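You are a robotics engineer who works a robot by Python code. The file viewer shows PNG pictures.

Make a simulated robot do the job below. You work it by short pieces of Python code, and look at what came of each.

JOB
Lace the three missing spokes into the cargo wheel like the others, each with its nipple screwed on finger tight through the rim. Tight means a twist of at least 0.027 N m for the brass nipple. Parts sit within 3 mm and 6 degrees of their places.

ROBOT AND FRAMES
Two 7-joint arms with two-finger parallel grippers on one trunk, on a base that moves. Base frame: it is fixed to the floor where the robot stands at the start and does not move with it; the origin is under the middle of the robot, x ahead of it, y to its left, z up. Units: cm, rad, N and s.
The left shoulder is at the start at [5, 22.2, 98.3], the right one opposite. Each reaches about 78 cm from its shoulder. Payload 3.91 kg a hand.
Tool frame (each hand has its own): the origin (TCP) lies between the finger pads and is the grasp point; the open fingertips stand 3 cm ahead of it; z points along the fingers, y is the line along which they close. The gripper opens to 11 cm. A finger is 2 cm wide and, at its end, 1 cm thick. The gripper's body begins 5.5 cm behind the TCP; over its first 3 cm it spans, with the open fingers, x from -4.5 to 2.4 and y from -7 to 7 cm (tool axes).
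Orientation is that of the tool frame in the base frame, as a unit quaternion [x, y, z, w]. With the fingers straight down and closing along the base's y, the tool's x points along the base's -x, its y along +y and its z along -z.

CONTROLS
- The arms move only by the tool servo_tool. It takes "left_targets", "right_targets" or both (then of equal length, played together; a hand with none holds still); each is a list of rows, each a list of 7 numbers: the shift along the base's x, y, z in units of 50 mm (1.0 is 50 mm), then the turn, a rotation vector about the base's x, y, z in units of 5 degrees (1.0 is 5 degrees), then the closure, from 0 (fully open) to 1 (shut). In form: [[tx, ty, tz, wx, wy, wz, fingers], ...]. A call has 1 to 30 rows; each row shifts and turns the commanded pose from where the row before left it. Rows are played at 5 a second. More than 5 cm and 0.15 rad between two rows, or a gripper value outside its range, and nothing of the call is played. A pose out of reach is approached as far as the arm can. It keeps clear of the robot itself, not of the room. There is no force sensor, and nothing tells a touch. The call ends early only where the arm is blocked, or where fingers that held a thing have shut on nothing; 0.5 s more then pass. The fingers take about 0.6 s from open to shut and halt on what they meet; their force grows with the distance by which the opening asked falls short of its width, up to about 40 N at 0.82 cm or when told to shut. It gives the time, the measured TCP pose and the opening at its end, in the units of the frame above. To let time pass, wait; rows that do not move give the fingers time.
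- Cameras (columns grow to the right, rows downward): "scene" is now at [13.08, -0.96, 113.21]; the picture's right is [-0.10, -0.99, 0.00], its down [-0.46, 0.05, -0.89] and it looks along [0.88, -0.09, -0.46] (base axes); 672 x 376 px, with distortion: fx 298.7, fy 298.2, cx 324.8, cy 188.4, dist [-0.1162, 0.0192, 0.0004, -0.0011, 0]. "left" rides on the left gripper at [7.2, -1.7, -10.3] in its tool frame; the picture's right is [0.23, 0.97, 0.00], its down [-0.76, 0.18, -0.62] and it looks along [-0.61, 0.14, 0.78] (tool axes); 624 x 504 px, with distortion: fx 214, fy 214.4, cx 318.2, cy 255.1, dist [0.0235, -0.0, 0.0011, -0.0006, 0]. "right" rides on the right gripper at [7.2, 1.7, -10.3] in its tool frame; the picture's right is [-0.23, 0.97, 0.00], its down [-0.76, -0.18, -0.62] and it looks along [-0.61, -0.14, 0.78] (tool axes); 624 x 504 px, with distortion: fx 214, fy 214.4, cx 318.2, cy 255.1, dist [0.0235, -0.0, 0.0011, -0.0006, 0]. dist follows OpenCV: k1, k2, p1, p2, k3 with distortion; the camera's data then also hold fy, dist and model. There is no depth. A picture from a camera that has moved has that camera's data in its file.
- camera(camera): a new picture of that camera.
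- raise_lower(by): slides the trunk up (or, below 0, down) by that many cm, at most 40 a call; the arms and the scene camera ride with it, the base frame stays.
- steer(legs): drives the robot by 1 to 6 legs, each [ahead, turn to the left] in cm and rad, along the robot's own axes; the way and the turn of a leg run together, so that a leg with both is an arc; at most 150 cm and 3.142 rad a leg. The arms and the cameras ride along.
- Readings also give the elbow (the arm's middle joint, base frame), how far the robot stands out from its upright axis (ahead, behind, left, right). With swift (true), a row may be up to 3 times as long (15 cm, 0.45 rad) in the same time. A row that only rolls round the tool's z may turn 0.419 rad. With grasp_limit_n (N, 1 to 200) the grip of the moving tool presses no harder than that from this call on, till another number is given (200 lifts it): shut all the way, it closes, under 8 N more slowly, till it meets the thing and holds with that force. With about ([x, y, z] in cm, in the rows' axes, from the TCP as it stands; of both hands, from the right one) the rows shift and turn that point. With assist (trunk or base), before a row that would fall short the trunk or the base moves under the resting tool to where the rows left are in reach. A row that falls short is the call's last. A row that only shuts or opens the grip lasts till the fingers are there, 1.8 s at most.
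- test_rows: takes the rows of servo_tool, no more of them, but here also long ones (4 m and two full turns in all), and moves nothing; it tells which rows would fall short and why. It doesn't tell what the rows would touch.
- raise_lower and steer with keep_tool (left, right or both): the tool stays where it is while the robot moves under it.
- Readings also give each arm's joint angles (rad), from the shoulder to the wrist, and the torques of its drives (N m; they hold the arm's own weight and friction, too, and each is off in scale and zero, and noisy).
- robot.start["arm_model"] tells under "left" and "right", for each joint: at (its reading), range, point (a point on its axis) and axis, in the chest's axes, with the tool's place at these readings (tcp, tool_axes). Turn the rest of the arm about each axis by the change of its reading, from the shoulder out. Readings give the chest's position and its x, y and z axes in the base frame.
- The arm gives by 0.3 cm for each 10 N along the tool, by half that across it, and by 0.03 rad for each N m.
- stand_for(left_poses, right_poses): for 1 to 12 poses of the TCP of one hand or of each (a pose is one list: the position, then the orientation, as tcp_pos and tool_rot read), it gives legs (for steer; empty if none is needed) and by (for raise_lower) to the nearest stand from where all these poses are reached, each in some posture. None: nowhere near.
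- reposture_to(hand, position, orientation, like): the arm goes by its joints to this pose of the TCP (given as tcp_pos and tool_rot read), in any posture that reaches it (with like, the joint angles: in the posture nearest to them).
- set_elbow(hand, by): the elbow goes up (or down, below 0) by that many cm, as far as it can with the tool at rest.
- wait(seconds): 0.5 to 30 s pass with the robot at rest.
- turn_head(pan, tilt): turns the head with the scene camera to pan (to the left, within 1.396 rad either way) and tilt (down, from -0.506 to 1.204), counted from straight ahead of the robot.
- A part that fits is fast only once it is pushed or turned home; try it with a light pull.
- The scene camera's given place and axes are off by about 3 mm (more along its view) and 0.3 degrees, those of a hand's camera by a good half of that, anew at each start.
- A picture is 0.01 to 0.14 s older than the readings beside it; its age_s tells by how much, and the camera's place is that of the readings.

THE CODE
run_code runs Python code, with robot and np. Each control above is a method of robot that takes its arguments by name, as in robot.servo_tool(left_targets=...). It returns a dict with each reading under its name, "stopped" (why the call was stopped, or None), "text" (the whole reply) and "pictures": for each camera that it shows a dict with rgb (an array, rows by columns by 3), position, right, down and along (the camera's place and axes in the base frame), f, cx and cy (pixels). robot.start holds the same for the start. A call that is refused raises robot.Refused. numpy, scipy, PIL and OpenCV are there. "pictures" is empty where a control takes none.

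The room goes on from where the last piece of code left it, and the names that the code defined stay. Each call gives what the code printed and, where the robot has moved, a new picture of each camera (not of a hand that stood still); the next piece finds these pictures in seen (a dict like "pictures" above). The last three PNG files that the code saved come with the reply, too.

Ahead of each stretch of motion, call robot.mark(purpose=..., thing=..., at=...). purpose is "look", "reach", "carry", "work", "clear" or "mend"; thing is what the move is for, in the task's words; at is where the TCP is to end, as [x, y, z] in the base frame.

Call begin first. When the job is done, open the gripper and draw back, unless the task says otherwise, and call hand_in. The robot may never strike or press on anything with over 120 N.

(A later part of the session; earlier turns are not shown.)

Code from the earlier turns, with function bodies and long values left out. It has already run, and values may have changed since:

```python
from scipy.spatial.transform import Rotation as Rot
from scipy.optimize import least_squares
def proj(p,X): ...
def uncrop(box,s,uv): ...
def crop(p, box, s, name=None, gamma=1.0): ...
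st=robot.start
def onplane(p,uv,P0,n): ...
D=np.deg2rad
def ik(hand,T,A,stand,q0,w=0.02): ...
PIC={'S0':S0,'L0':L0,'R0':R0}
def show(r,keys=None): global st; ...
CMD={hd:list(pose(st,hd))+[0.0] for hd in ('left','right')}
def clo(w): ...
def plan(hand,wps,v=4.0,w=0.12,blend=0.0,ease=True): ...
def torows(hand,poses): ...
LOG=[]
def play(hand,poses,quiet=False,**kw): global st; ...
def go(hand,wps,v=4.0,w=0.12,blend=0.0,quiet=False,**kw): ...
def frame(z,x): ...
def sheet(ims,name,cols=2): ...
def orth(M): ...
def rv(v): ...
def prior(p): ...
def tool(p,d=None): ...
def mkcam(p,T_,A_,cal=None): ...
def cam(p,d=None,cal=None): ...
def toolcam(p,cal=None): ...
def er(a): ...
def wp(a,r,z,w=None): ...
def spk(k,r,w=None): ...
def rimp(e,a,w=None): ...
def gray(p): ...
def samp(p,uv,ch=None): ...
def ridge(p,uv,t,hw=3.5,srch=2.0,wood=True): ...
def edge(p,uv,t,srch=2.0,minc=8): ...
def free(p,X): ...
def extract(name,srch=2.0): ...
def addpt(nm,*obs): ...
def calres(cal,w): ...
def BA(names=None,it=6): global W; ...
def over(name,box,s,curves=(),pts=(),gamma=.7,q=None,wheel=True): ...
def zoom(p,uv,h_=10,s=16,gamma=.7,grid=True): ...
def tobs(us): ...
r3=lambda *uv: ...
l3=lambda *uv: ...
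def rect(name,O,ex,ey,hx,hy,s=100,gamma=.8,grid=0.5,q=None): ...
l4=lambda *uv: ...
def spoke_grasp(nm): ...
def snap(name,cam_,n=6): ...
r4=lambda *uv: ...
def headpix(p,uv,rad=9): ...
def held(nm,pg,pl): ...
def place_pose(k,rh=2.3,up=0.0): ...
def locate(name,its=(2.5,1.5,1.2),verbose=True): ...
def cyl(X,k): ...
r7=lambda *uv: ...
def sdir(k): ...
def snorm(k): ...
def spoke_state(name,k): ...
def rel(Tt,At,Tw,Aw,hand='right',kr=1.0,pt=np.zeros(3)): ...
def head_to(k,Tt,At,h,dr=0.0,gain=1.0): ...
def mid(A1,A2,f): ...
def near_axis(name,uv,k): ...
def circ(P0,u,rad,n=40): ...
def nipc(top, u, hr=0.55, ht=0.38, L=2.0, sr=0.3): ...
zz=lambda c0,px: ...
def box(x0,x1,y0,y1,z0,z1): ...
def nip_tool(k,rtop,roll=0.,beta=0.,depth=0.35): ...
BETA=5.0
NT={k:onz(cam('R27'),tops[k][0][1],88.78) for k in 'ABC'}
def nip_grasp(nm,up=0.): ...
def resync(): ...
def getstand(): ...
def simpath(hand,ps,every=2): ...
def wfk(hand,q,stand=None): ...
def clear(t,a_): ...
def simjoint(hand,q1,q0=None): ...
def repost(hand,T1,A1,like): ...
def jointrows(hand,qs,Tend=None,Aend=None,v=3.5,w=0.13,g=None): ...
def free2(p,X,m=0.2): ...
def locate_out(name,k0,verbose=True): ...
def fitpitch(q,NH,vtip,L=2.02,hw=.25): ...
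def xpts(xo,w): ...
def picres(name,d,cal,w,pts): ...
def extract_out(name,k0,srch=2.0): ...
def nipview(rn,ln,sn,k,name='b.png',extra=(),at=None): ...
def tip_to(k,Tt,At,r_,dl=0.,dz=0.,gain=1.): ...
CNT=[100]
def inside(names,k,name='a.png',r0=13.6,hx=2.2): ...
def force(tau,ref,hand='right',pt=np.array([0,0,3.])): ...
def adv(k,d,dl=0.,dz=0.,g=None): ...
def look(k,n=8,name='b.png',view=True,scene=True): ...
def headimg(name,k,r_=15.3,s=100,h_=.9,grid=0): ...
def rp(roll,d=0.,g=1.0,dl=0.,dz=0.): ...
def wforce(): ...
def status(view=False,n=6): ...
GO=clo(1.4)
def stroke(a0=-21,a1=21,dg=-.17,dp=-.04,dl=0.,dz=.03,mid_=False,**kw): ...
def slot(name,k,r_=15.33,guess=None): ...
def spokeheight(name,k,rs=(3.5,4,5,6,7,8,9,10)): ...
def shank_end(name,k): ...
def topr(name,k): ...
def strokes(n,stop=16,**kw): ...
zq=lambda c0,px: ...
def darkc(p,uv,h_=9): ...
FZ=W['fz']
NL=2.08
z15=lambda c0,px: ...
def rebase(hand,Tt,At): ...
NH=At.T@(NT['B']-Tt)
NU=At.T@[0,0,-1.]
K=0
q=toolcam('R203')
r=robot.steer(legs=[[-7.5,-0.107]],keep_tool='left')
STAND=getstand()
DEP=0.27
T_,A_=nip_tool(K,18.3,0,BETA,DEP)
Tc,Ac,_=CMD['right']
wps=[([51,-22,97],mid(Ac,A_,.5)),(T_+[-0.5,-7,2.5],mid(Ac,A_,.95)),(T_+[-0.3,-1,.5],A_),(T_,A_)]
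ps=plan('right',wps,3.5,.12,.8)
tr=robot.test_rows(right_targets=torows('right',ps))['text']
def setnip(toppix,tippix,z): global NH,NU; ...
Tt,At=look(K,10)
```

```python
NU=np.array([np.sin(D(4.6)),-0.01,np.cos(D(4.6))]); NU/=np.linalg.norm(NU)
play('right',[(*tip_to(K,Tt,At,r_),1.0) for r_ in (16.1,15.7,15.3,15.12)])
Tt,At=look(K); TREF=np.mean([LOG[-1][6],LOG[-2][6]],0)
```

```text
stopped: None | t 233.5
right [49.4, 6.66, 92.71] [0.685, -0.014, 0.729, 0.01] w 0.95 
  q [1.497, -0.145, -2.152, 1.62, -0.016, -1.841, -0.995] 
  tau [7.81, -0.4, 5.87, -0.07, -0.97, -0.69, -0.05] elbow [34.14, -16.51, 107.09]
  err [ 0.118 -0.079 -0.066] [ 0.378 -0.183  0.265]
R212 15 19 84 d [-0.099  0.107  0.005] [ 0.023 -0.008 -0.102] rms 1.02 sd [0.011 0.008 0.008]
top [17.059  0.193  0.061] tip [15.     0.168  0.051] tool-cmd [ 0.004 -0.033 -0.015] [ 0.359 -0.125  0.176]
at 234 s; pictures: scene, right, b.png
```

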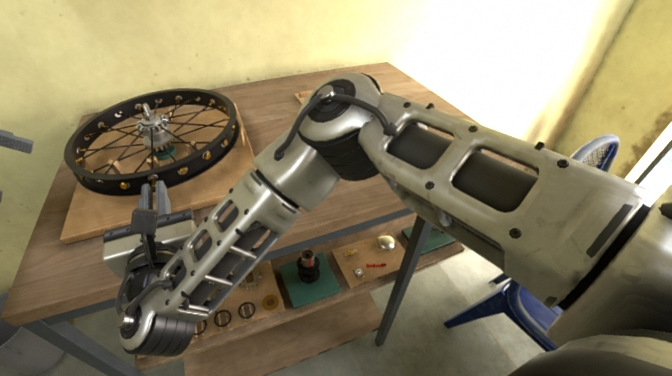

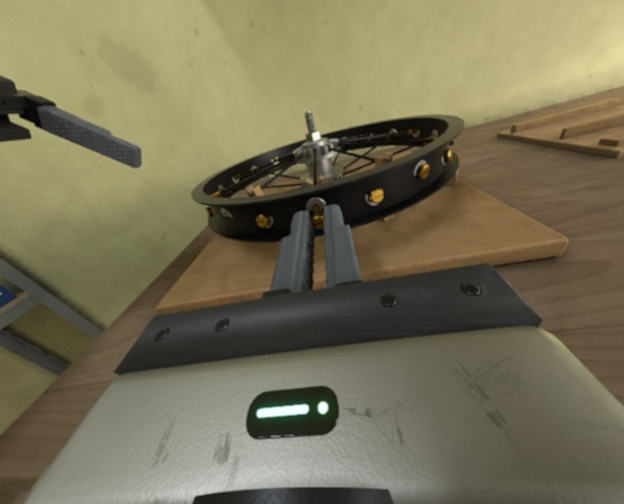

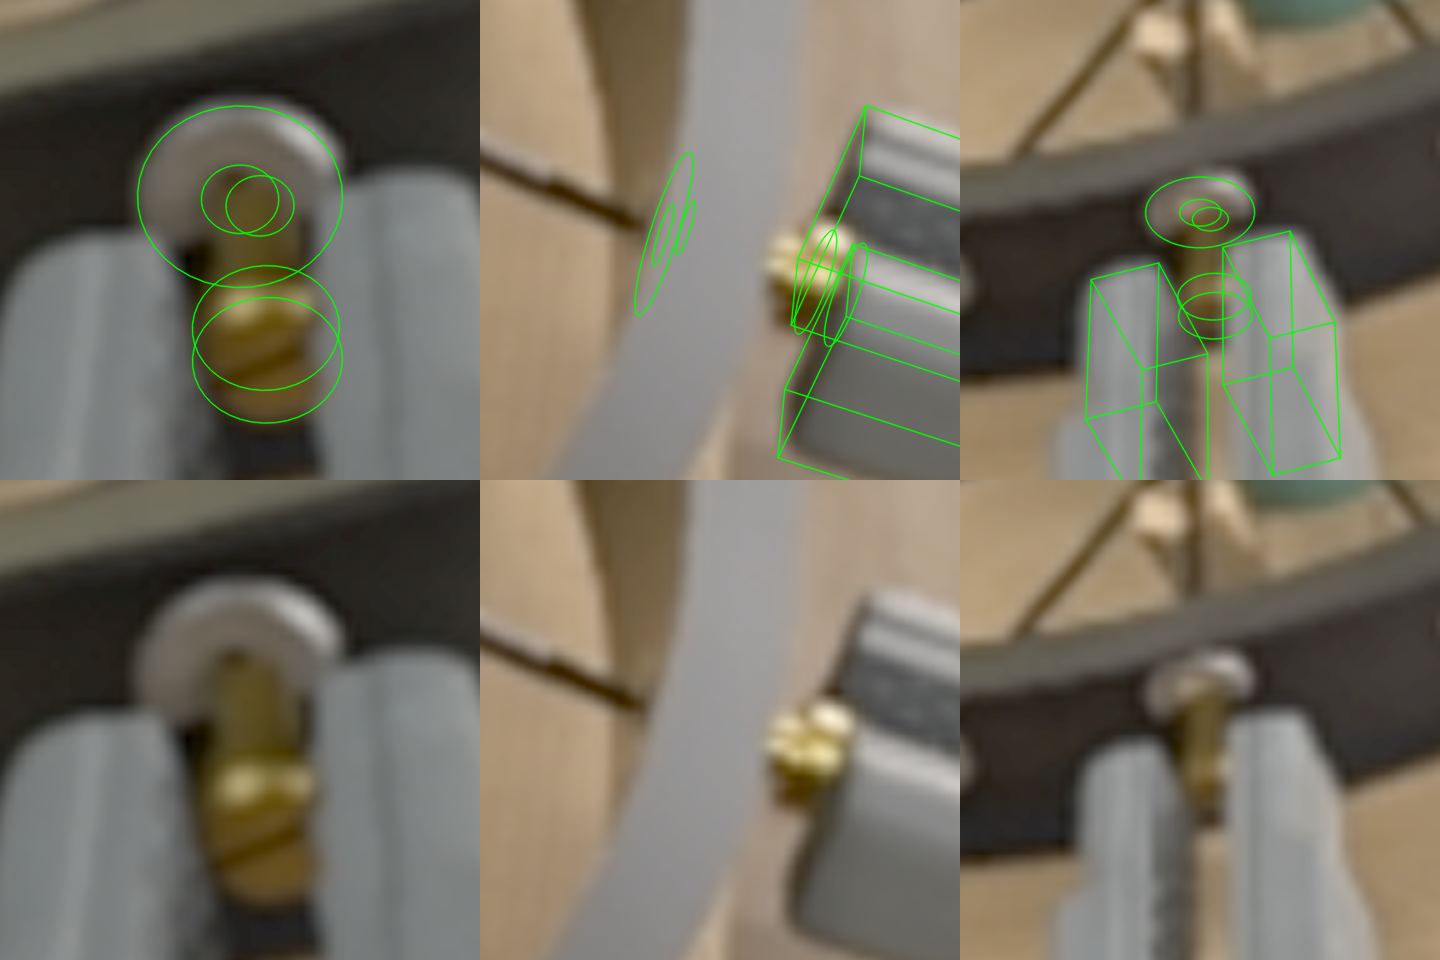

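```python
import inspect
Tt,At=look(K)
print(cyl(Tt+At[:,2]*FZ,K))
print(force(st['right_joint torques'],TREF))
```

```text
R213 16 19 84 d [-0.099  0.107  0.005] [ 0.023 -0.009 -0.1  ] rms 1.01 sd [0.011 0.008 0.008]
top [17.059  0.193  0.061] tip [15.     0.167  0.05 ] tool-cmd [ 0.005 -0.033 -0.015] [ 0.36  -0.126  0.177]
[16.773  0.191  0.046]
[-0.291  0.006  1.148]
at 234 s; pictures: b.png
```

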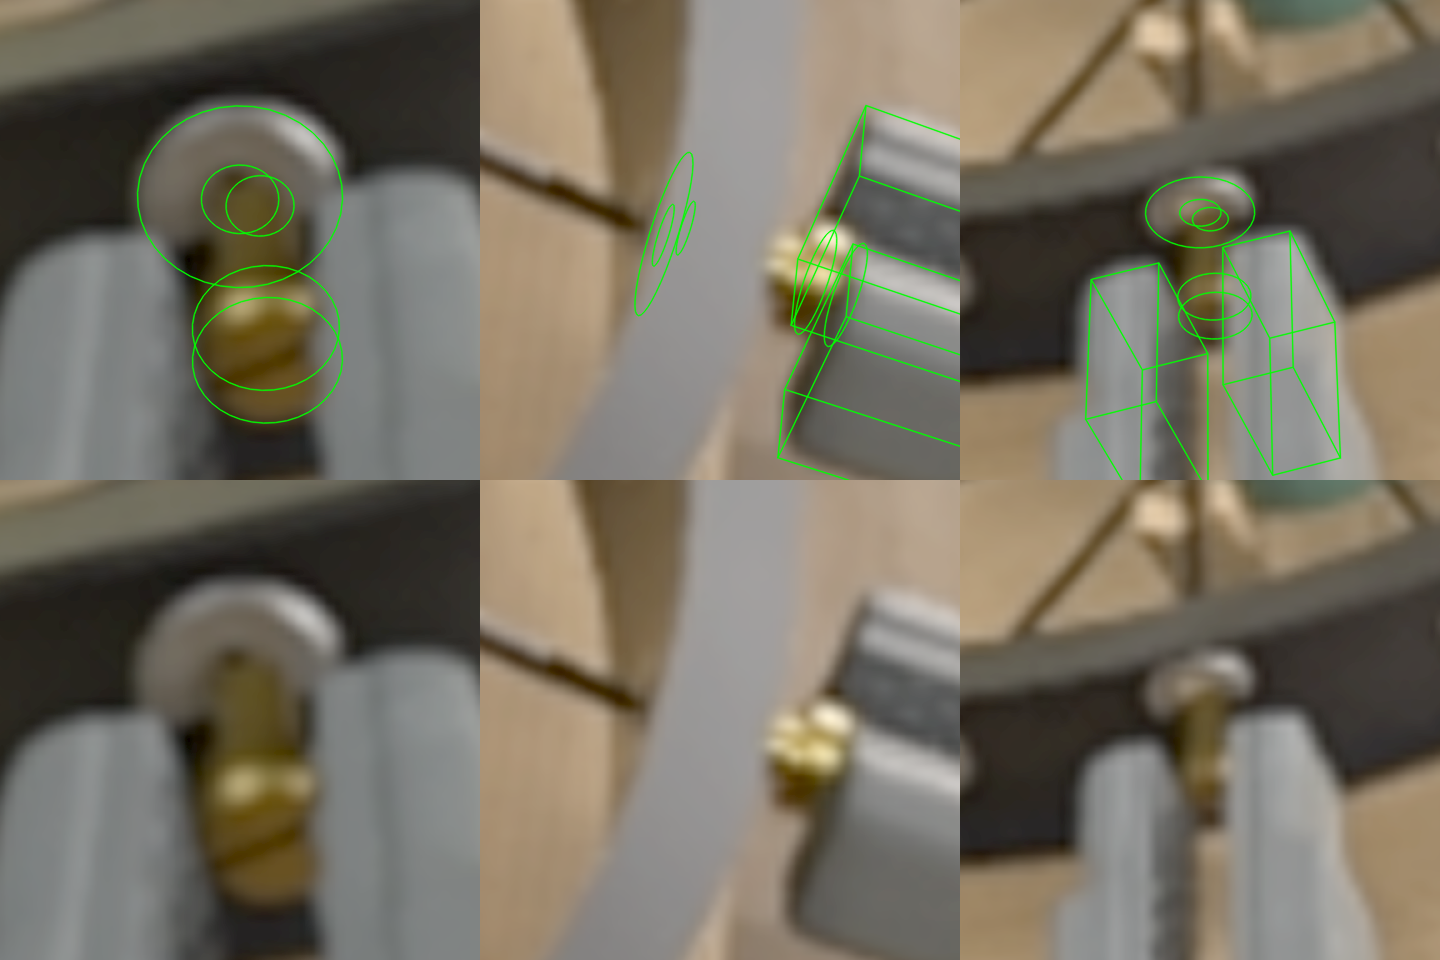

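```python
play('right',[adv(K,0.15,dl=-0.09,dz=-0.01)],quiet=True)
Tt,At=look(K); print(wforce())
```

```text
R214 16 20 81 d [-0.051  0.059  0.031] [-0.064  0.05  -0.116] rms 0.9 sd [0.01  0.008 0.007]
top [16.936  0.137  0.067] tip [14.877  0.113  0.056] tool-cmd [-0.022 -0.065 -0.002] [ 0.31  -0.108  0.144]
[ 1.4 -0.3 -0.3]
at 234 s; pictures: scene, b.png
```

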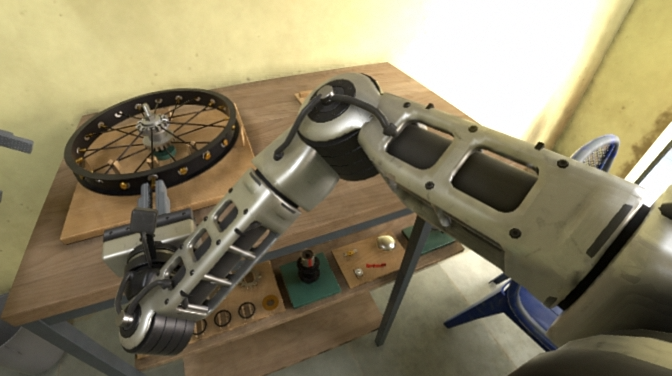

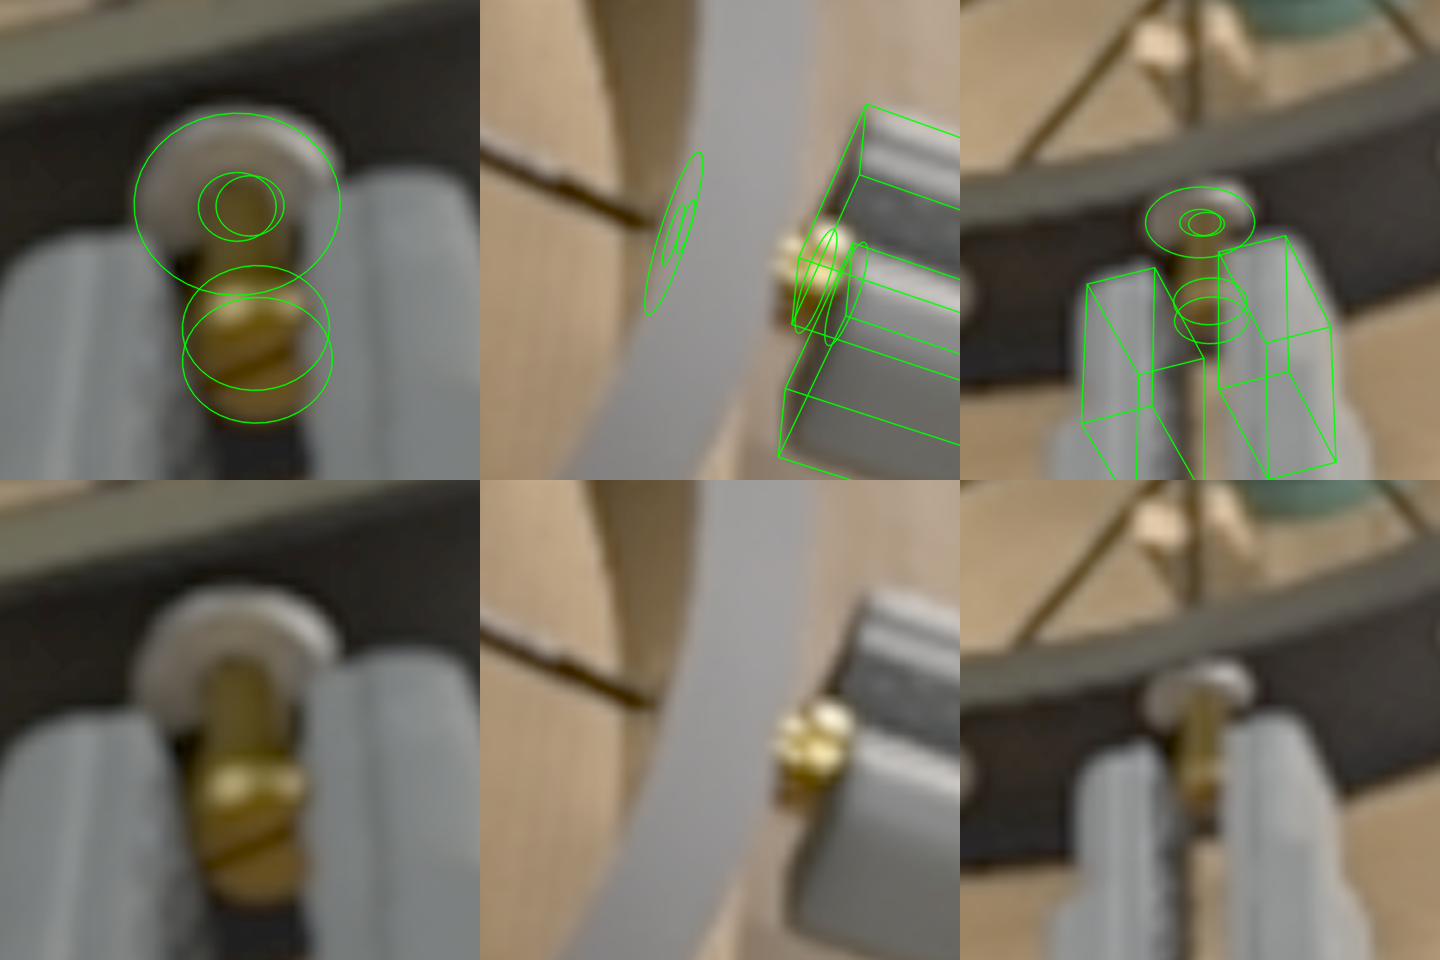

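```python
play('right',[adv(K,0.05,dl=-0.06,dz=-0.01)],quiet=True) if False else None
p1=adv(K,0.08,dl=-0.06,dz=-0.01); p2=(p1[0]-sdir(K)*0.24,p1[1],p1[2])
play('right',[p1,p2],quiet=True)
Tt,At=look(K); print(wforce(), st['right_grip_width'])
```

```text
R215 21 20 81 d [-0.007  0.071 -0.04 ] [ 0.052 -0.027 -0.07 ] rms 0.93 sd [0.01  0.008 0.007]
top [16.671  0.016  0.029] tip [14.612 -0.011  0.017] tool-cmd [-0.071 -0.005 -0.038] [ 0.376 -0.106  0.225]
[-0.8 -0.  -0.3] 0.95
at 235 s; pictures: scene, b.png
```

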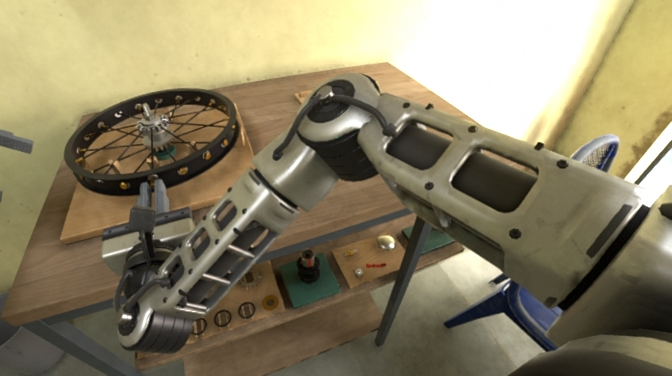

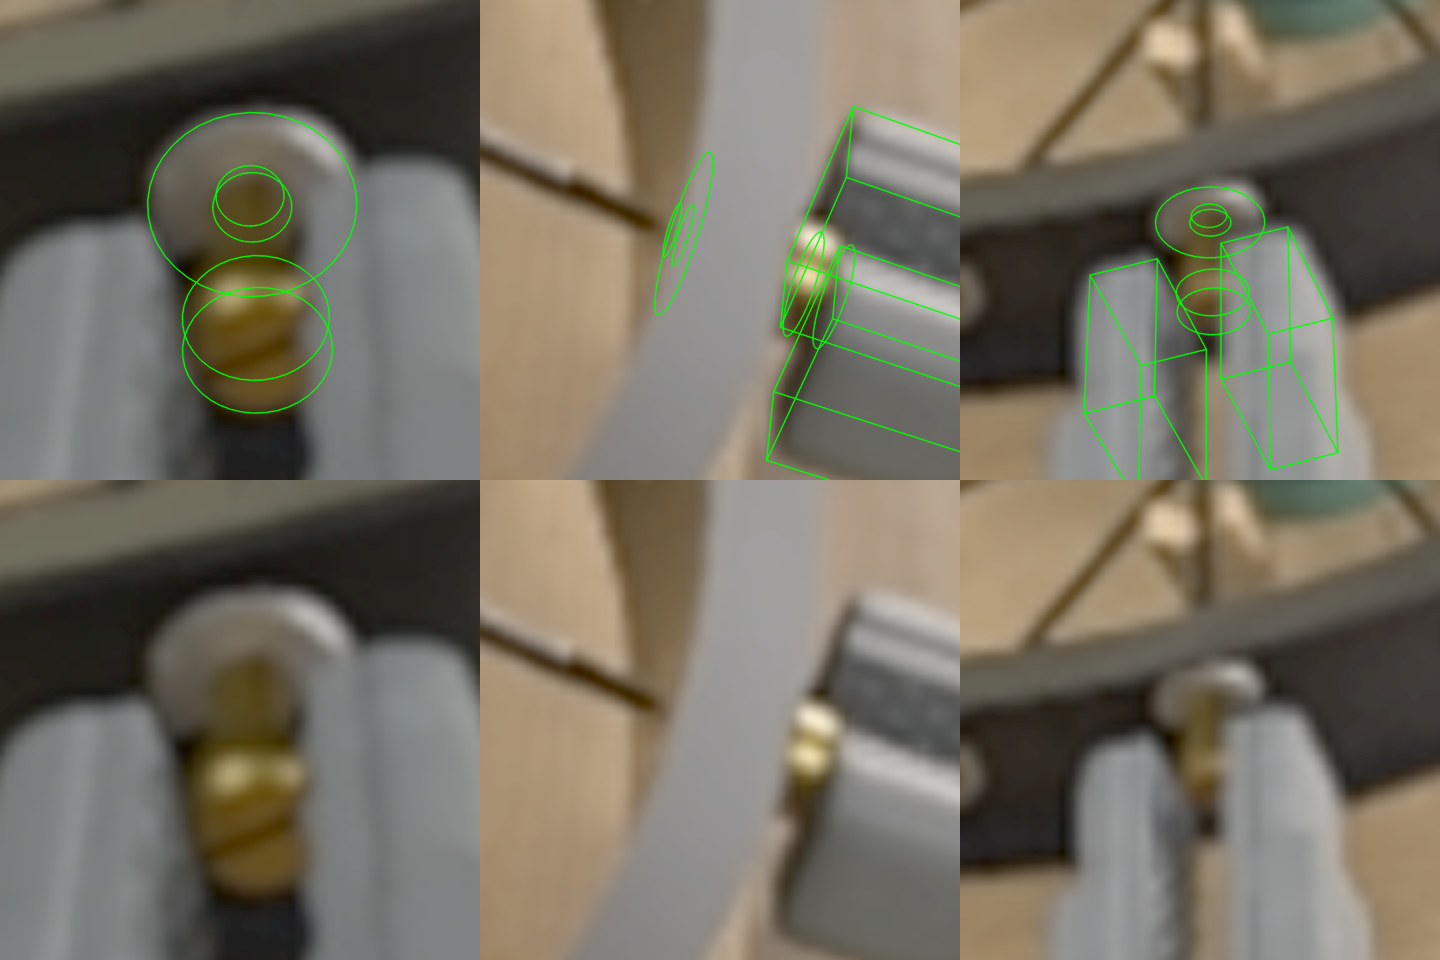

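```python
play('right',[adv(K,0.40,dl=0.02,dz=0.02)],quiet=True)
Tt,At=look(K); print(wforce(), st['right_grip_width'],spokeheight('L%d'%CNT[0],K))
inside(['L%d'%(CNT[0]-1),'L%d'%CNT[0]],K)
```

```text
R216 20 18 76 d [-0.043 -0.016 -0.056] [-0.019 -0.005 -0.072] rms 0.85 sd [0.01  0.008 0.007]
top [16.274  0.073  0.055] tip [14.215  0.042  0.04 ] tool-cmd [-0.072 -0.048 -0.027] [ 0.347 -0.019  0.339]
[ 1.2 -0.4  0. ] 0.95 [0.0, -0.01, -0.0, -0.03, -0.01, None, None, None]
at 235 s; pictures: scene, right, b.png, a.png
```

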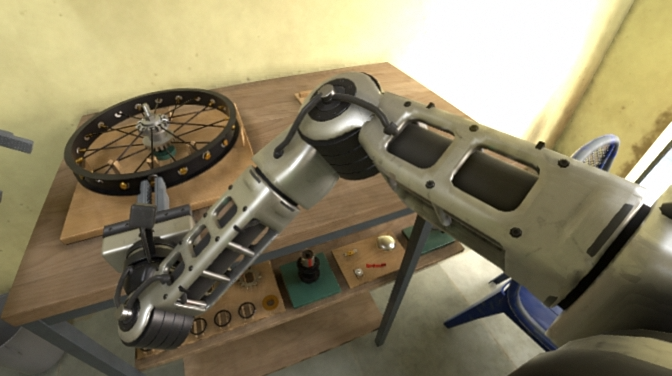

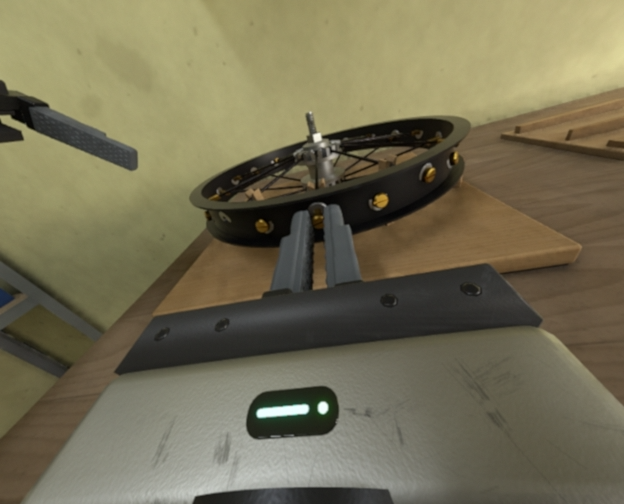

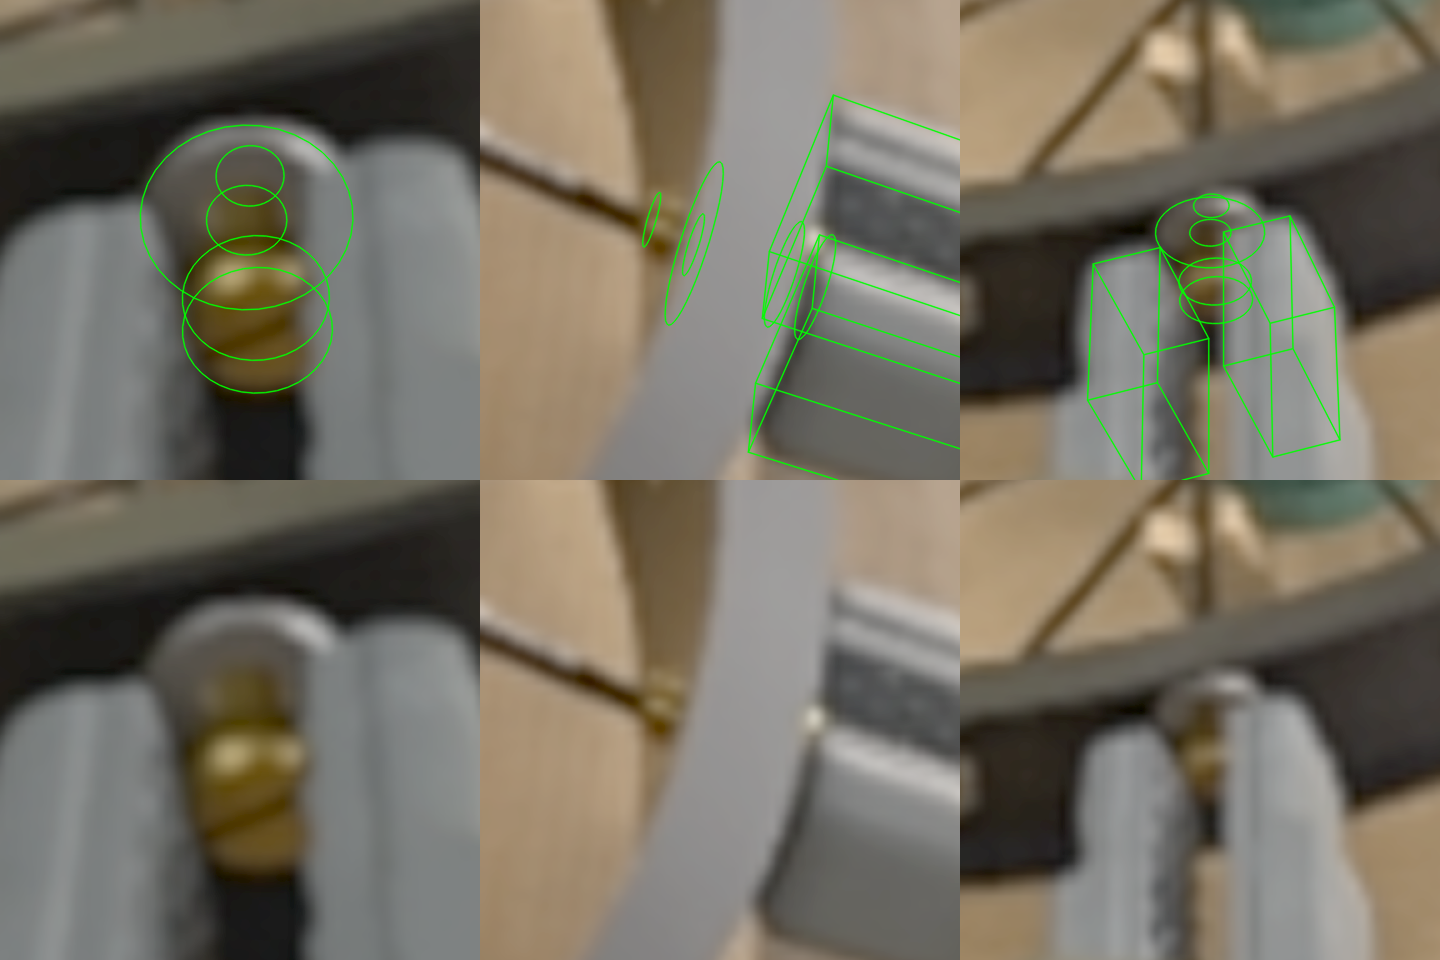

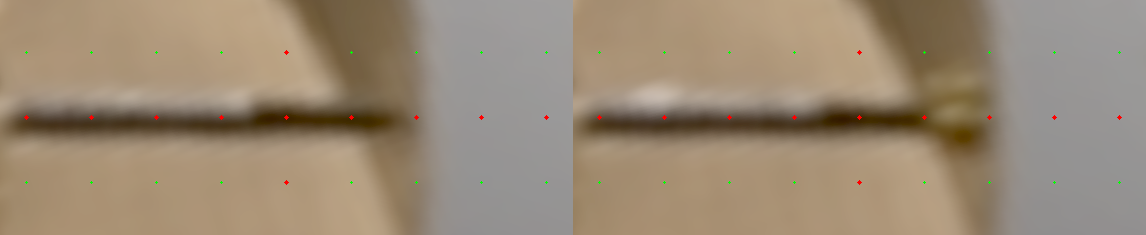

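```python
play('right',[adv(K,0.58,dl=-0.02,dz=-0.02)],quiet=True)
Tt,At=look(K); print(wforce(), st['right_grip_width'],spokeheight('L%d'%CNT[0],K),shank_end('L%d'%CNT[0],K),topr('R%d'%CNT[0],K))
inside(['L%d'%(CNT[0]-1),'L%d'%CNT[0]],K)
```

```text
R217 20 17 69 d [-0.074  0.058  0.039] [ 0.002 -0.019 -0.006] rms 0.9 sd [0.009 0.008 0.007]
top [15.684  0.083  0.069] tip [13.624  0.054  0.057] tool-cmd [-0.056 -0.074  0.005] [ 0.394 -0.104  0.264]
[ 1.   0.7 -0.3] 0.95 [0.01, -0.02, -0.01, -0.01, -0.03, None, -0.07, None] 13.528 15.576
at 236 s; pictures: scene, right, b.png, a.png
```

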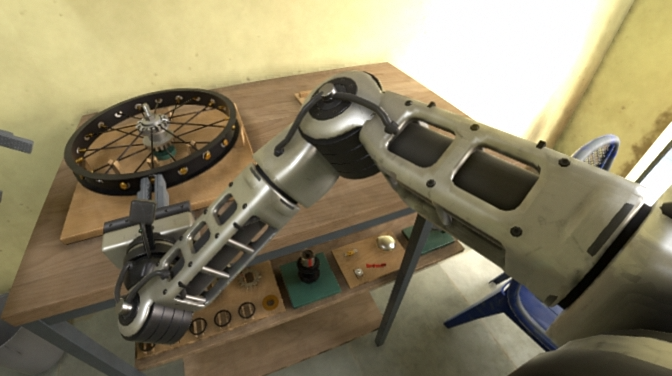

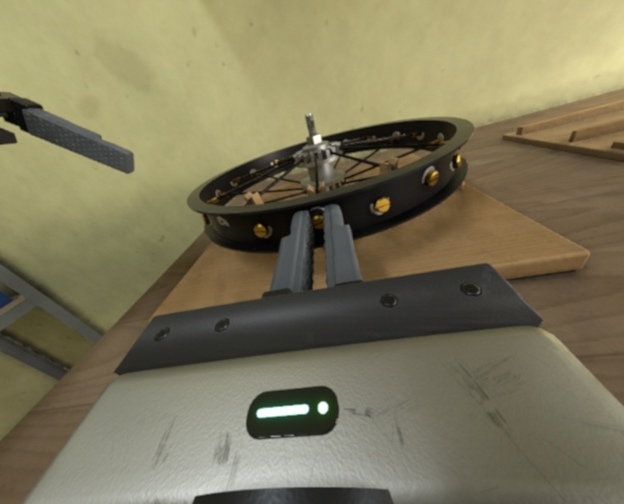

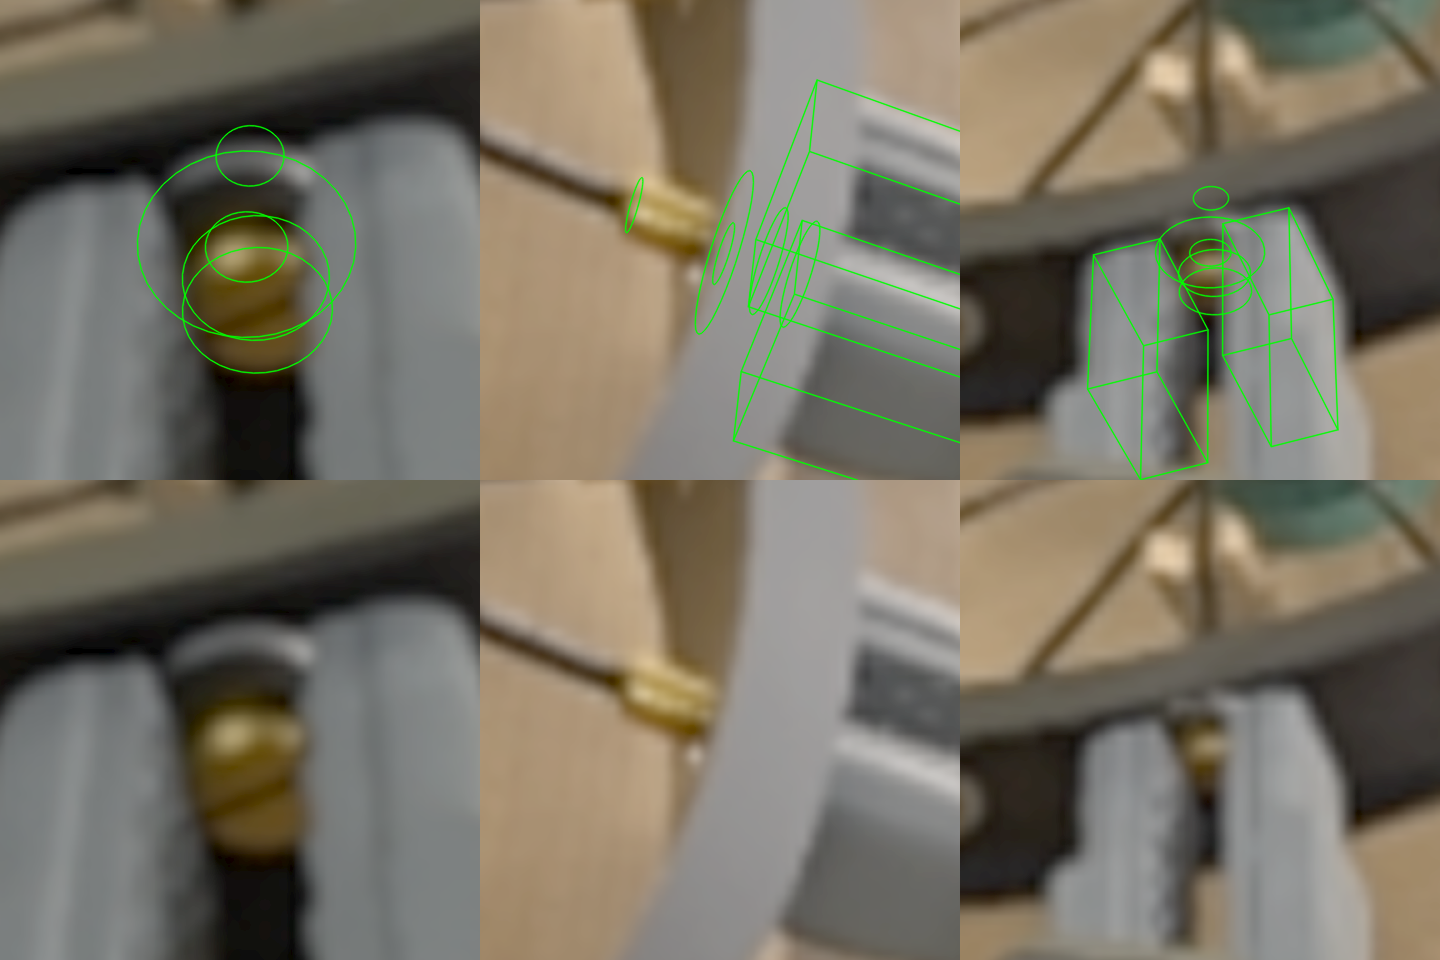

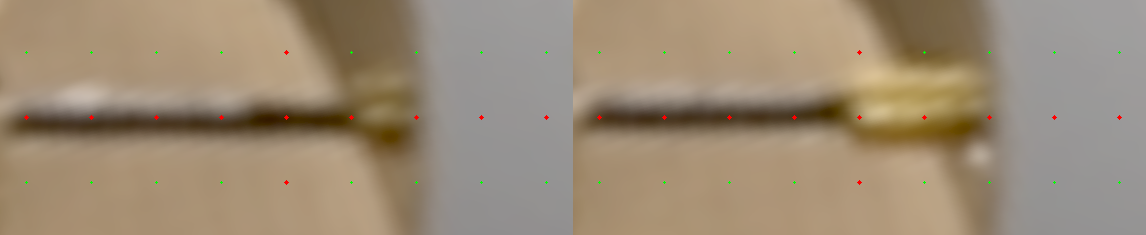

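```python
play('right',[adv(K,0.22,dl=-0.02,dz=-0.06)],quiet=True)
Tt,At=look(K,view=False); print(cyl(Tt+At[:,2]*FZ,K),wforce(), st['right_grip_width'],spokeheight('L%d'%CNT[0],K),shank_end('L%d'%CNT[0],K),topr('R%d'%CNT[0],K),slot('R%d'%CNT[0],K))
inside(['L%d'%(CNT[0]-1),'L%d'%CNT[0]],K)
```

```text
[15.275  0.049  0.05 ] [ 3.9 -1.2 -0.6] 0.95 [-0.02, -0.01, -0.02, -0.0, -0.01, None, None, None] 13.393 15.488 (171, 0.24, -0.05)
at 236 s; pictures: scene, a.png
```

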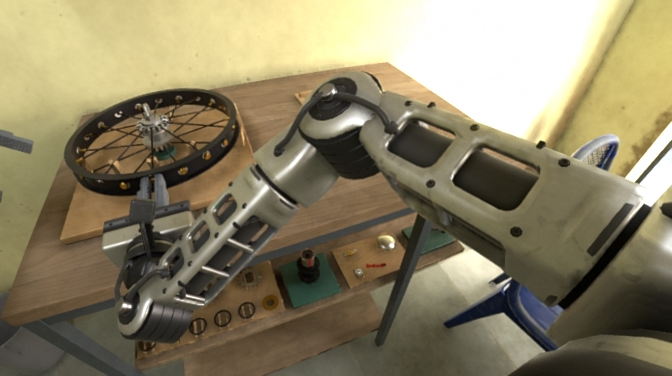

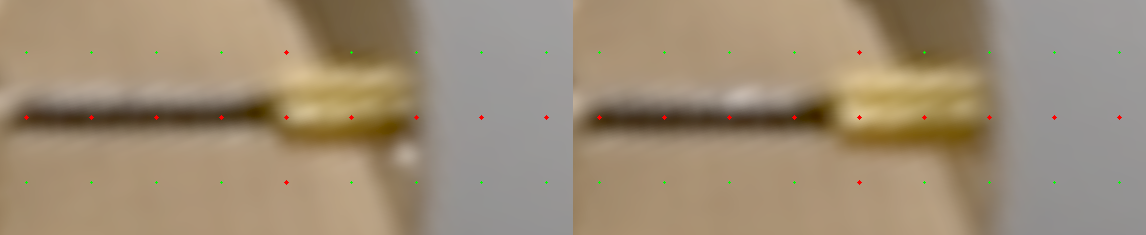

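```python
BASEP=[CMD['right'][0].copy(),CMD['right'][1].copy()]
robot.mark(purpose='work',thing='second nipple: screw it onto its spoke',at=[float(x) for x in BASEP[0]])
play('right',[rp(9,0,1,0,-.02),rp(18,0,1,0,-.04)],quiet=True)
Tt,At=status(); i=CNT[0]
print(shank_end('L%d'%i,K),topr('R%d'%i,K),spokeheight('L%d'%i,K))
sheet([headimg('R%d'%j,K,s=130,grid=.5) for j in (i-1,i)],'b.png',6)
inside(['L%d'%(i-1),'L%d'%i],K)
```

```text
219 tips [15.245  0.022  0.012] roll 18.1 w 0.95 F(in,lat,up) [ 1.4 -0.1 -0.3] t7 0.02 slot (7, 0.23, 0.05)
13.406 15.546 [-0.01, 0.01, -0.03, -0.01, -0.02, None, None, None]
at 237 s; pictures: scene, right, b.png, a.png
```

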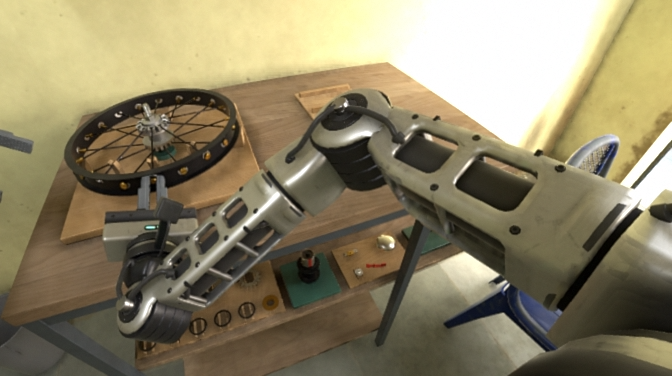

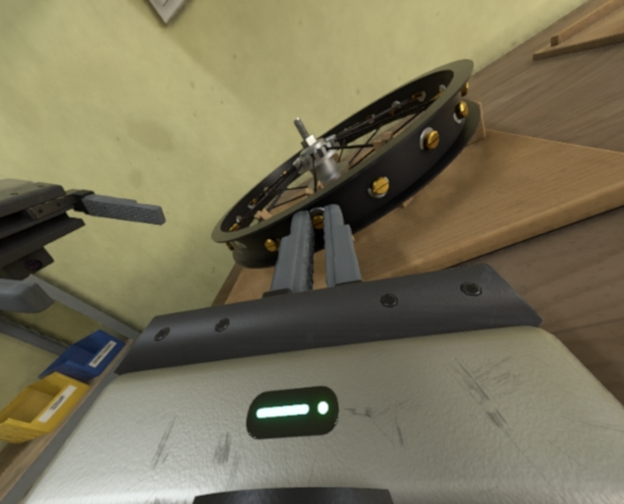

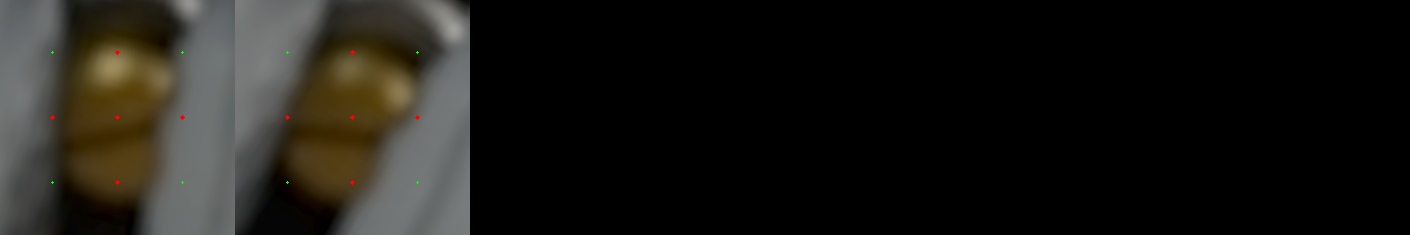

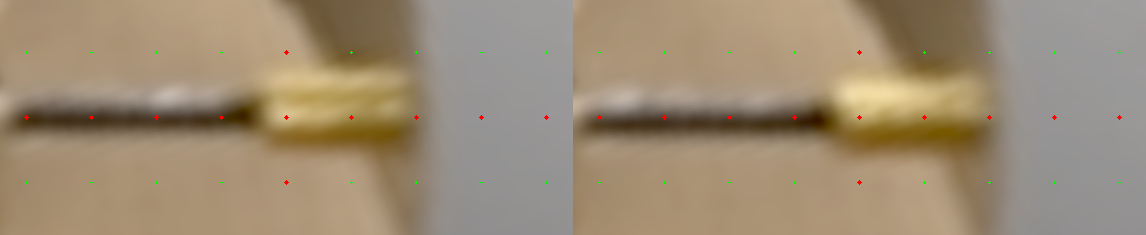

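```python
ANG=[7]
strokes(2,stop=16,dg=.20,dp=.30,dl=-.01,dz=-.15,grasp_limit_n=5)
i=CNT[0]; inside(['L%d'%j for j in range(i-3,i+1)],K)
```

```text
Traceback (most recent call last):
  File "code100", line 2, in <module>
    strokes(2,stop=16,dg=.20,dp=.30,dl=-.01,dz=-.15,grasp_limit_n=5)
    ~~~~~~~^^^^^^^^^^^^^^^^^^^^^^^^^^^^^^^^^^^^^^^^^^^^^^^^^^^^^^^^^
  File "code78", line 5, in strokes
    with contextlib.redirect_stdout(io.StringIO()) as buf: stroke(mid_=True,**kw)
                                                           ~~~~~~^^^^^^^^^^^^^^^^
  File "code66", line 4, in stroke
    play('right',[(cur[0],cur[1],GO),rp((r0+a0)/2,dg,GO,dl,dz),rp(a0,dg,GO,dl,dz)],quiet=True)
    ~~~~^^^^^^^^^^^^^^^^^^^^^^^^^^^^^^^^^^^^^^^^^^^^^^^^^^^^^^^^^^^^^^^^^^^^^^^^^^^^^^^^^^^^^^
  File "code11", line 32, in play
    r=robot.servo_tool(**{hand+'_targets':torows(hand,ch)},**kw); st=r
Refused: row 2 steps farther than a row can; nothing moved
at 237 s; pictures: scene
```

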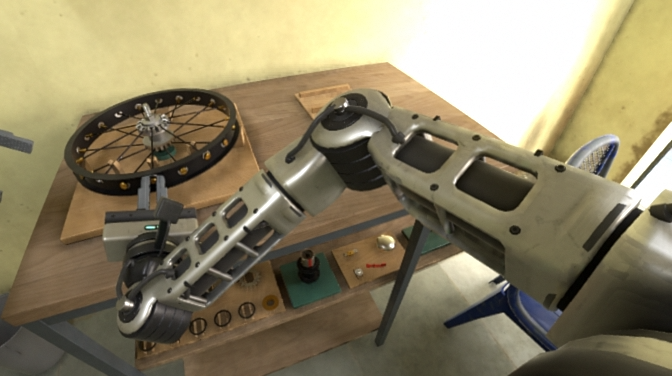

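```python
def stroke(a0=-21,a1=21,dg=-.17,dp=-.04,dl=0.,dz=.03,mid_=False,**kw):
    cur=CMD['right']; r0=np.rad2deg(Rot.from_matrix(BASEP[1].T@cur[1]).as_rotvec()[2])
    e_=rp(a0,dg,GO,dl,dz); n=max(2,int(np.ceil(np.linalg.norm(e_[0]-cur[0])/.125)))
    play('right',[(cur[0],cur[1],GO)]+[(cur[0]+(e_[0]-cur[0])*f,rp(r0+(a0-r0)*f)[1],GO) for f in np.arange(1,n+1)/n],quiet=True)
    if mid_: status()
    play('right',[rp(a0,dg,1,dl,dz)]+[rp(a0+(a1-a0)*f,dp,1,dl,dz) for f in (1/3,2/3,1)],quiet=True,**kw)
    return status()
strokes(2,stop=16,dg=.20,dp=.30,dl=-.01,dz=-.15,grasp_limit_n=5)
i=CNT[0]; inside(['L%d'%j for j in range(i-3,i+1)],K)
```

```text
221 slot (0, 0.22) (38, 0.24) gain 38 top 15.52 15.524 end 13.402 13.398 tips [15.01  0.06 -0.06] [14.92  0.01 -0.11] w 0.96 F [ 0.9 -0.4  0.2] h [0.07]
223 slot (30, 0.23) (69, 0.24) gain 39 top 15.528 15.491 end 13.428 13.369 tips [14.96  0.06 -0.07] [14.92 -0.   -0.14] w 1.04 F [-0.4 -1.2  0.4] h [0.05]
at 243 s; pictures: scene, right, b.png, a.png
```

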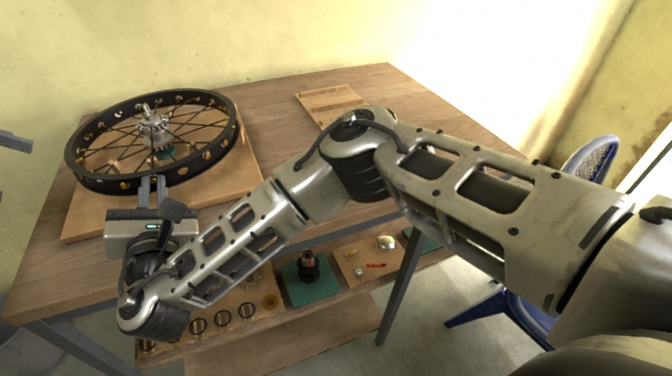

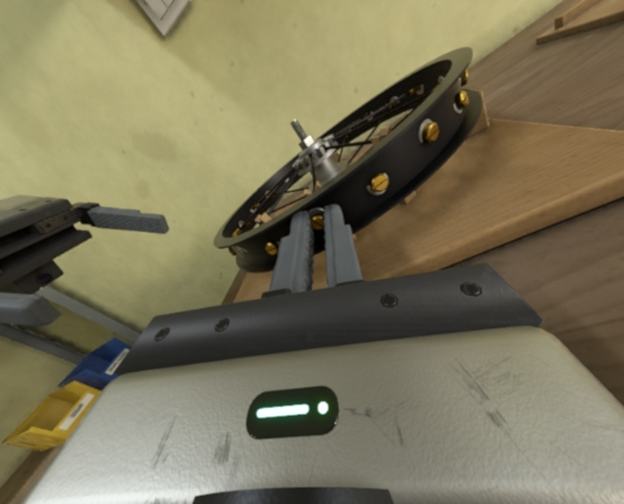

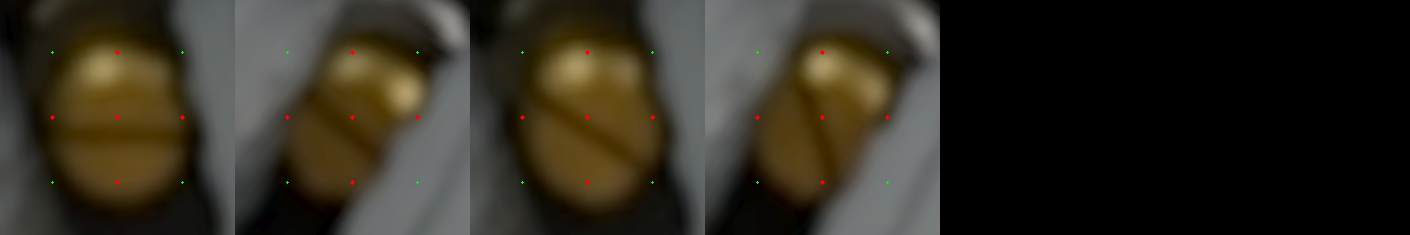

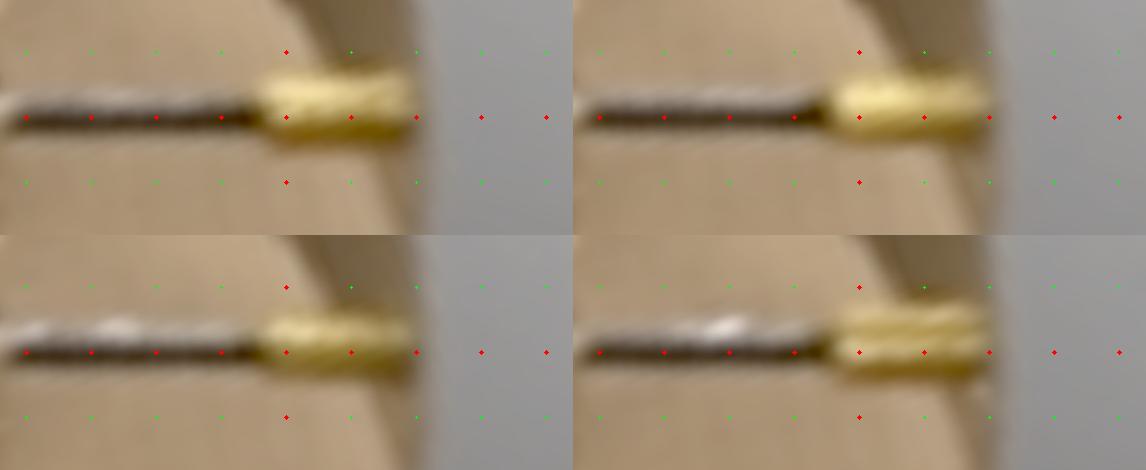

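```python
strokes(9,stop=16,dg=.20,dp=.30,dl=-.02,dz=-.15,grasp_limit_n=5)
print(ANG)
```

```text
225 slot (65, 0.1) (102, 0.14) gain 37 top 15.477 15.425 end 13.392 13.37 tips [14.92  0.05 -0.2 ] [14.93 -0.01 -0.19] w 1.03 F [0.1 0.2 0.8] h [0.04]
227 slot (98, 0.17) (148, 0.21) gain 50 top 15.443 15.363 end 13.392 13.416 tips [14.96 -0.01 -0.16] [14.94 -0.01 -0.09] w 0.98 F [ 1.6 -0.1  0.7] h [0.06]
229 slot (135, 0.24) (178, 0.27) gain 43 top 15.506 15.47 end 13.414 13.386 tips [14.91  0.04 -0.16] [14.88 -0.   -0.15] w 1.08 F [ 0.5 -0.3 -0. ] h [0.04]
231 slot (171, 0.2) (213, 0.21) gain 42 top 15.489 15.404 end 13.366 13.338 tips [14.91  0.02 -0.15] [14.88 -0.04 -0.16] w 1.0 F [0.7 0.6 0.3] h [0.06]
233 slot (198, 0.23) (239, 0.23) gain 41 top 15.497 15.432 end 13.362 13.342 tips [14.9   0.03 -0.17] [14.9   0.01 -0.17] w 1.02 F [ 1.5 -0.2  0.6] h [0.08]
235 slot (236, 0.15) (272, 0.11) gain 36 top 15.451 15.419 end 13.428 13.398 tips [14.9   0.02 -0.17] [14.88 -0.01 -0.18] w 0.97 F [-1.8  0.7 -0. ] h [0.07]
237 slot (277, 0.08) (312, 0.09) gain 38 top 15.443 15.388 end 13.374 13.389 tips [14.9  -0.01 -0.18] [14.89 -0.02 -0.21] w 1.03 F [-0.8 -0.9  0.7] h [0.08]
239 slot (301, 0.17) (343, 0.23) gain 42 top 15.449 15.444 end 13.416 13.344 tips [14.96 -0.06 -0.23] [14.9  -0.01 -0.2 ] w 1.02 F [-1.1  1.1  0. ] h [0.1]
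241 slot (331, 0.25) (368, 0.26) gain 37 top 15.47 15.406 end 13.342 13.33 tips [14.94  0.01 -0.21] [14.89 -0.02 -0.21] w 1.03 F [ 1.2 -0.1 -0. ] h [0.07]
[7, 38, 69, 102, 148, 178, 213, 239, 272, 305, 343, 368]
at 267 s; pictures: scene, b.png
```

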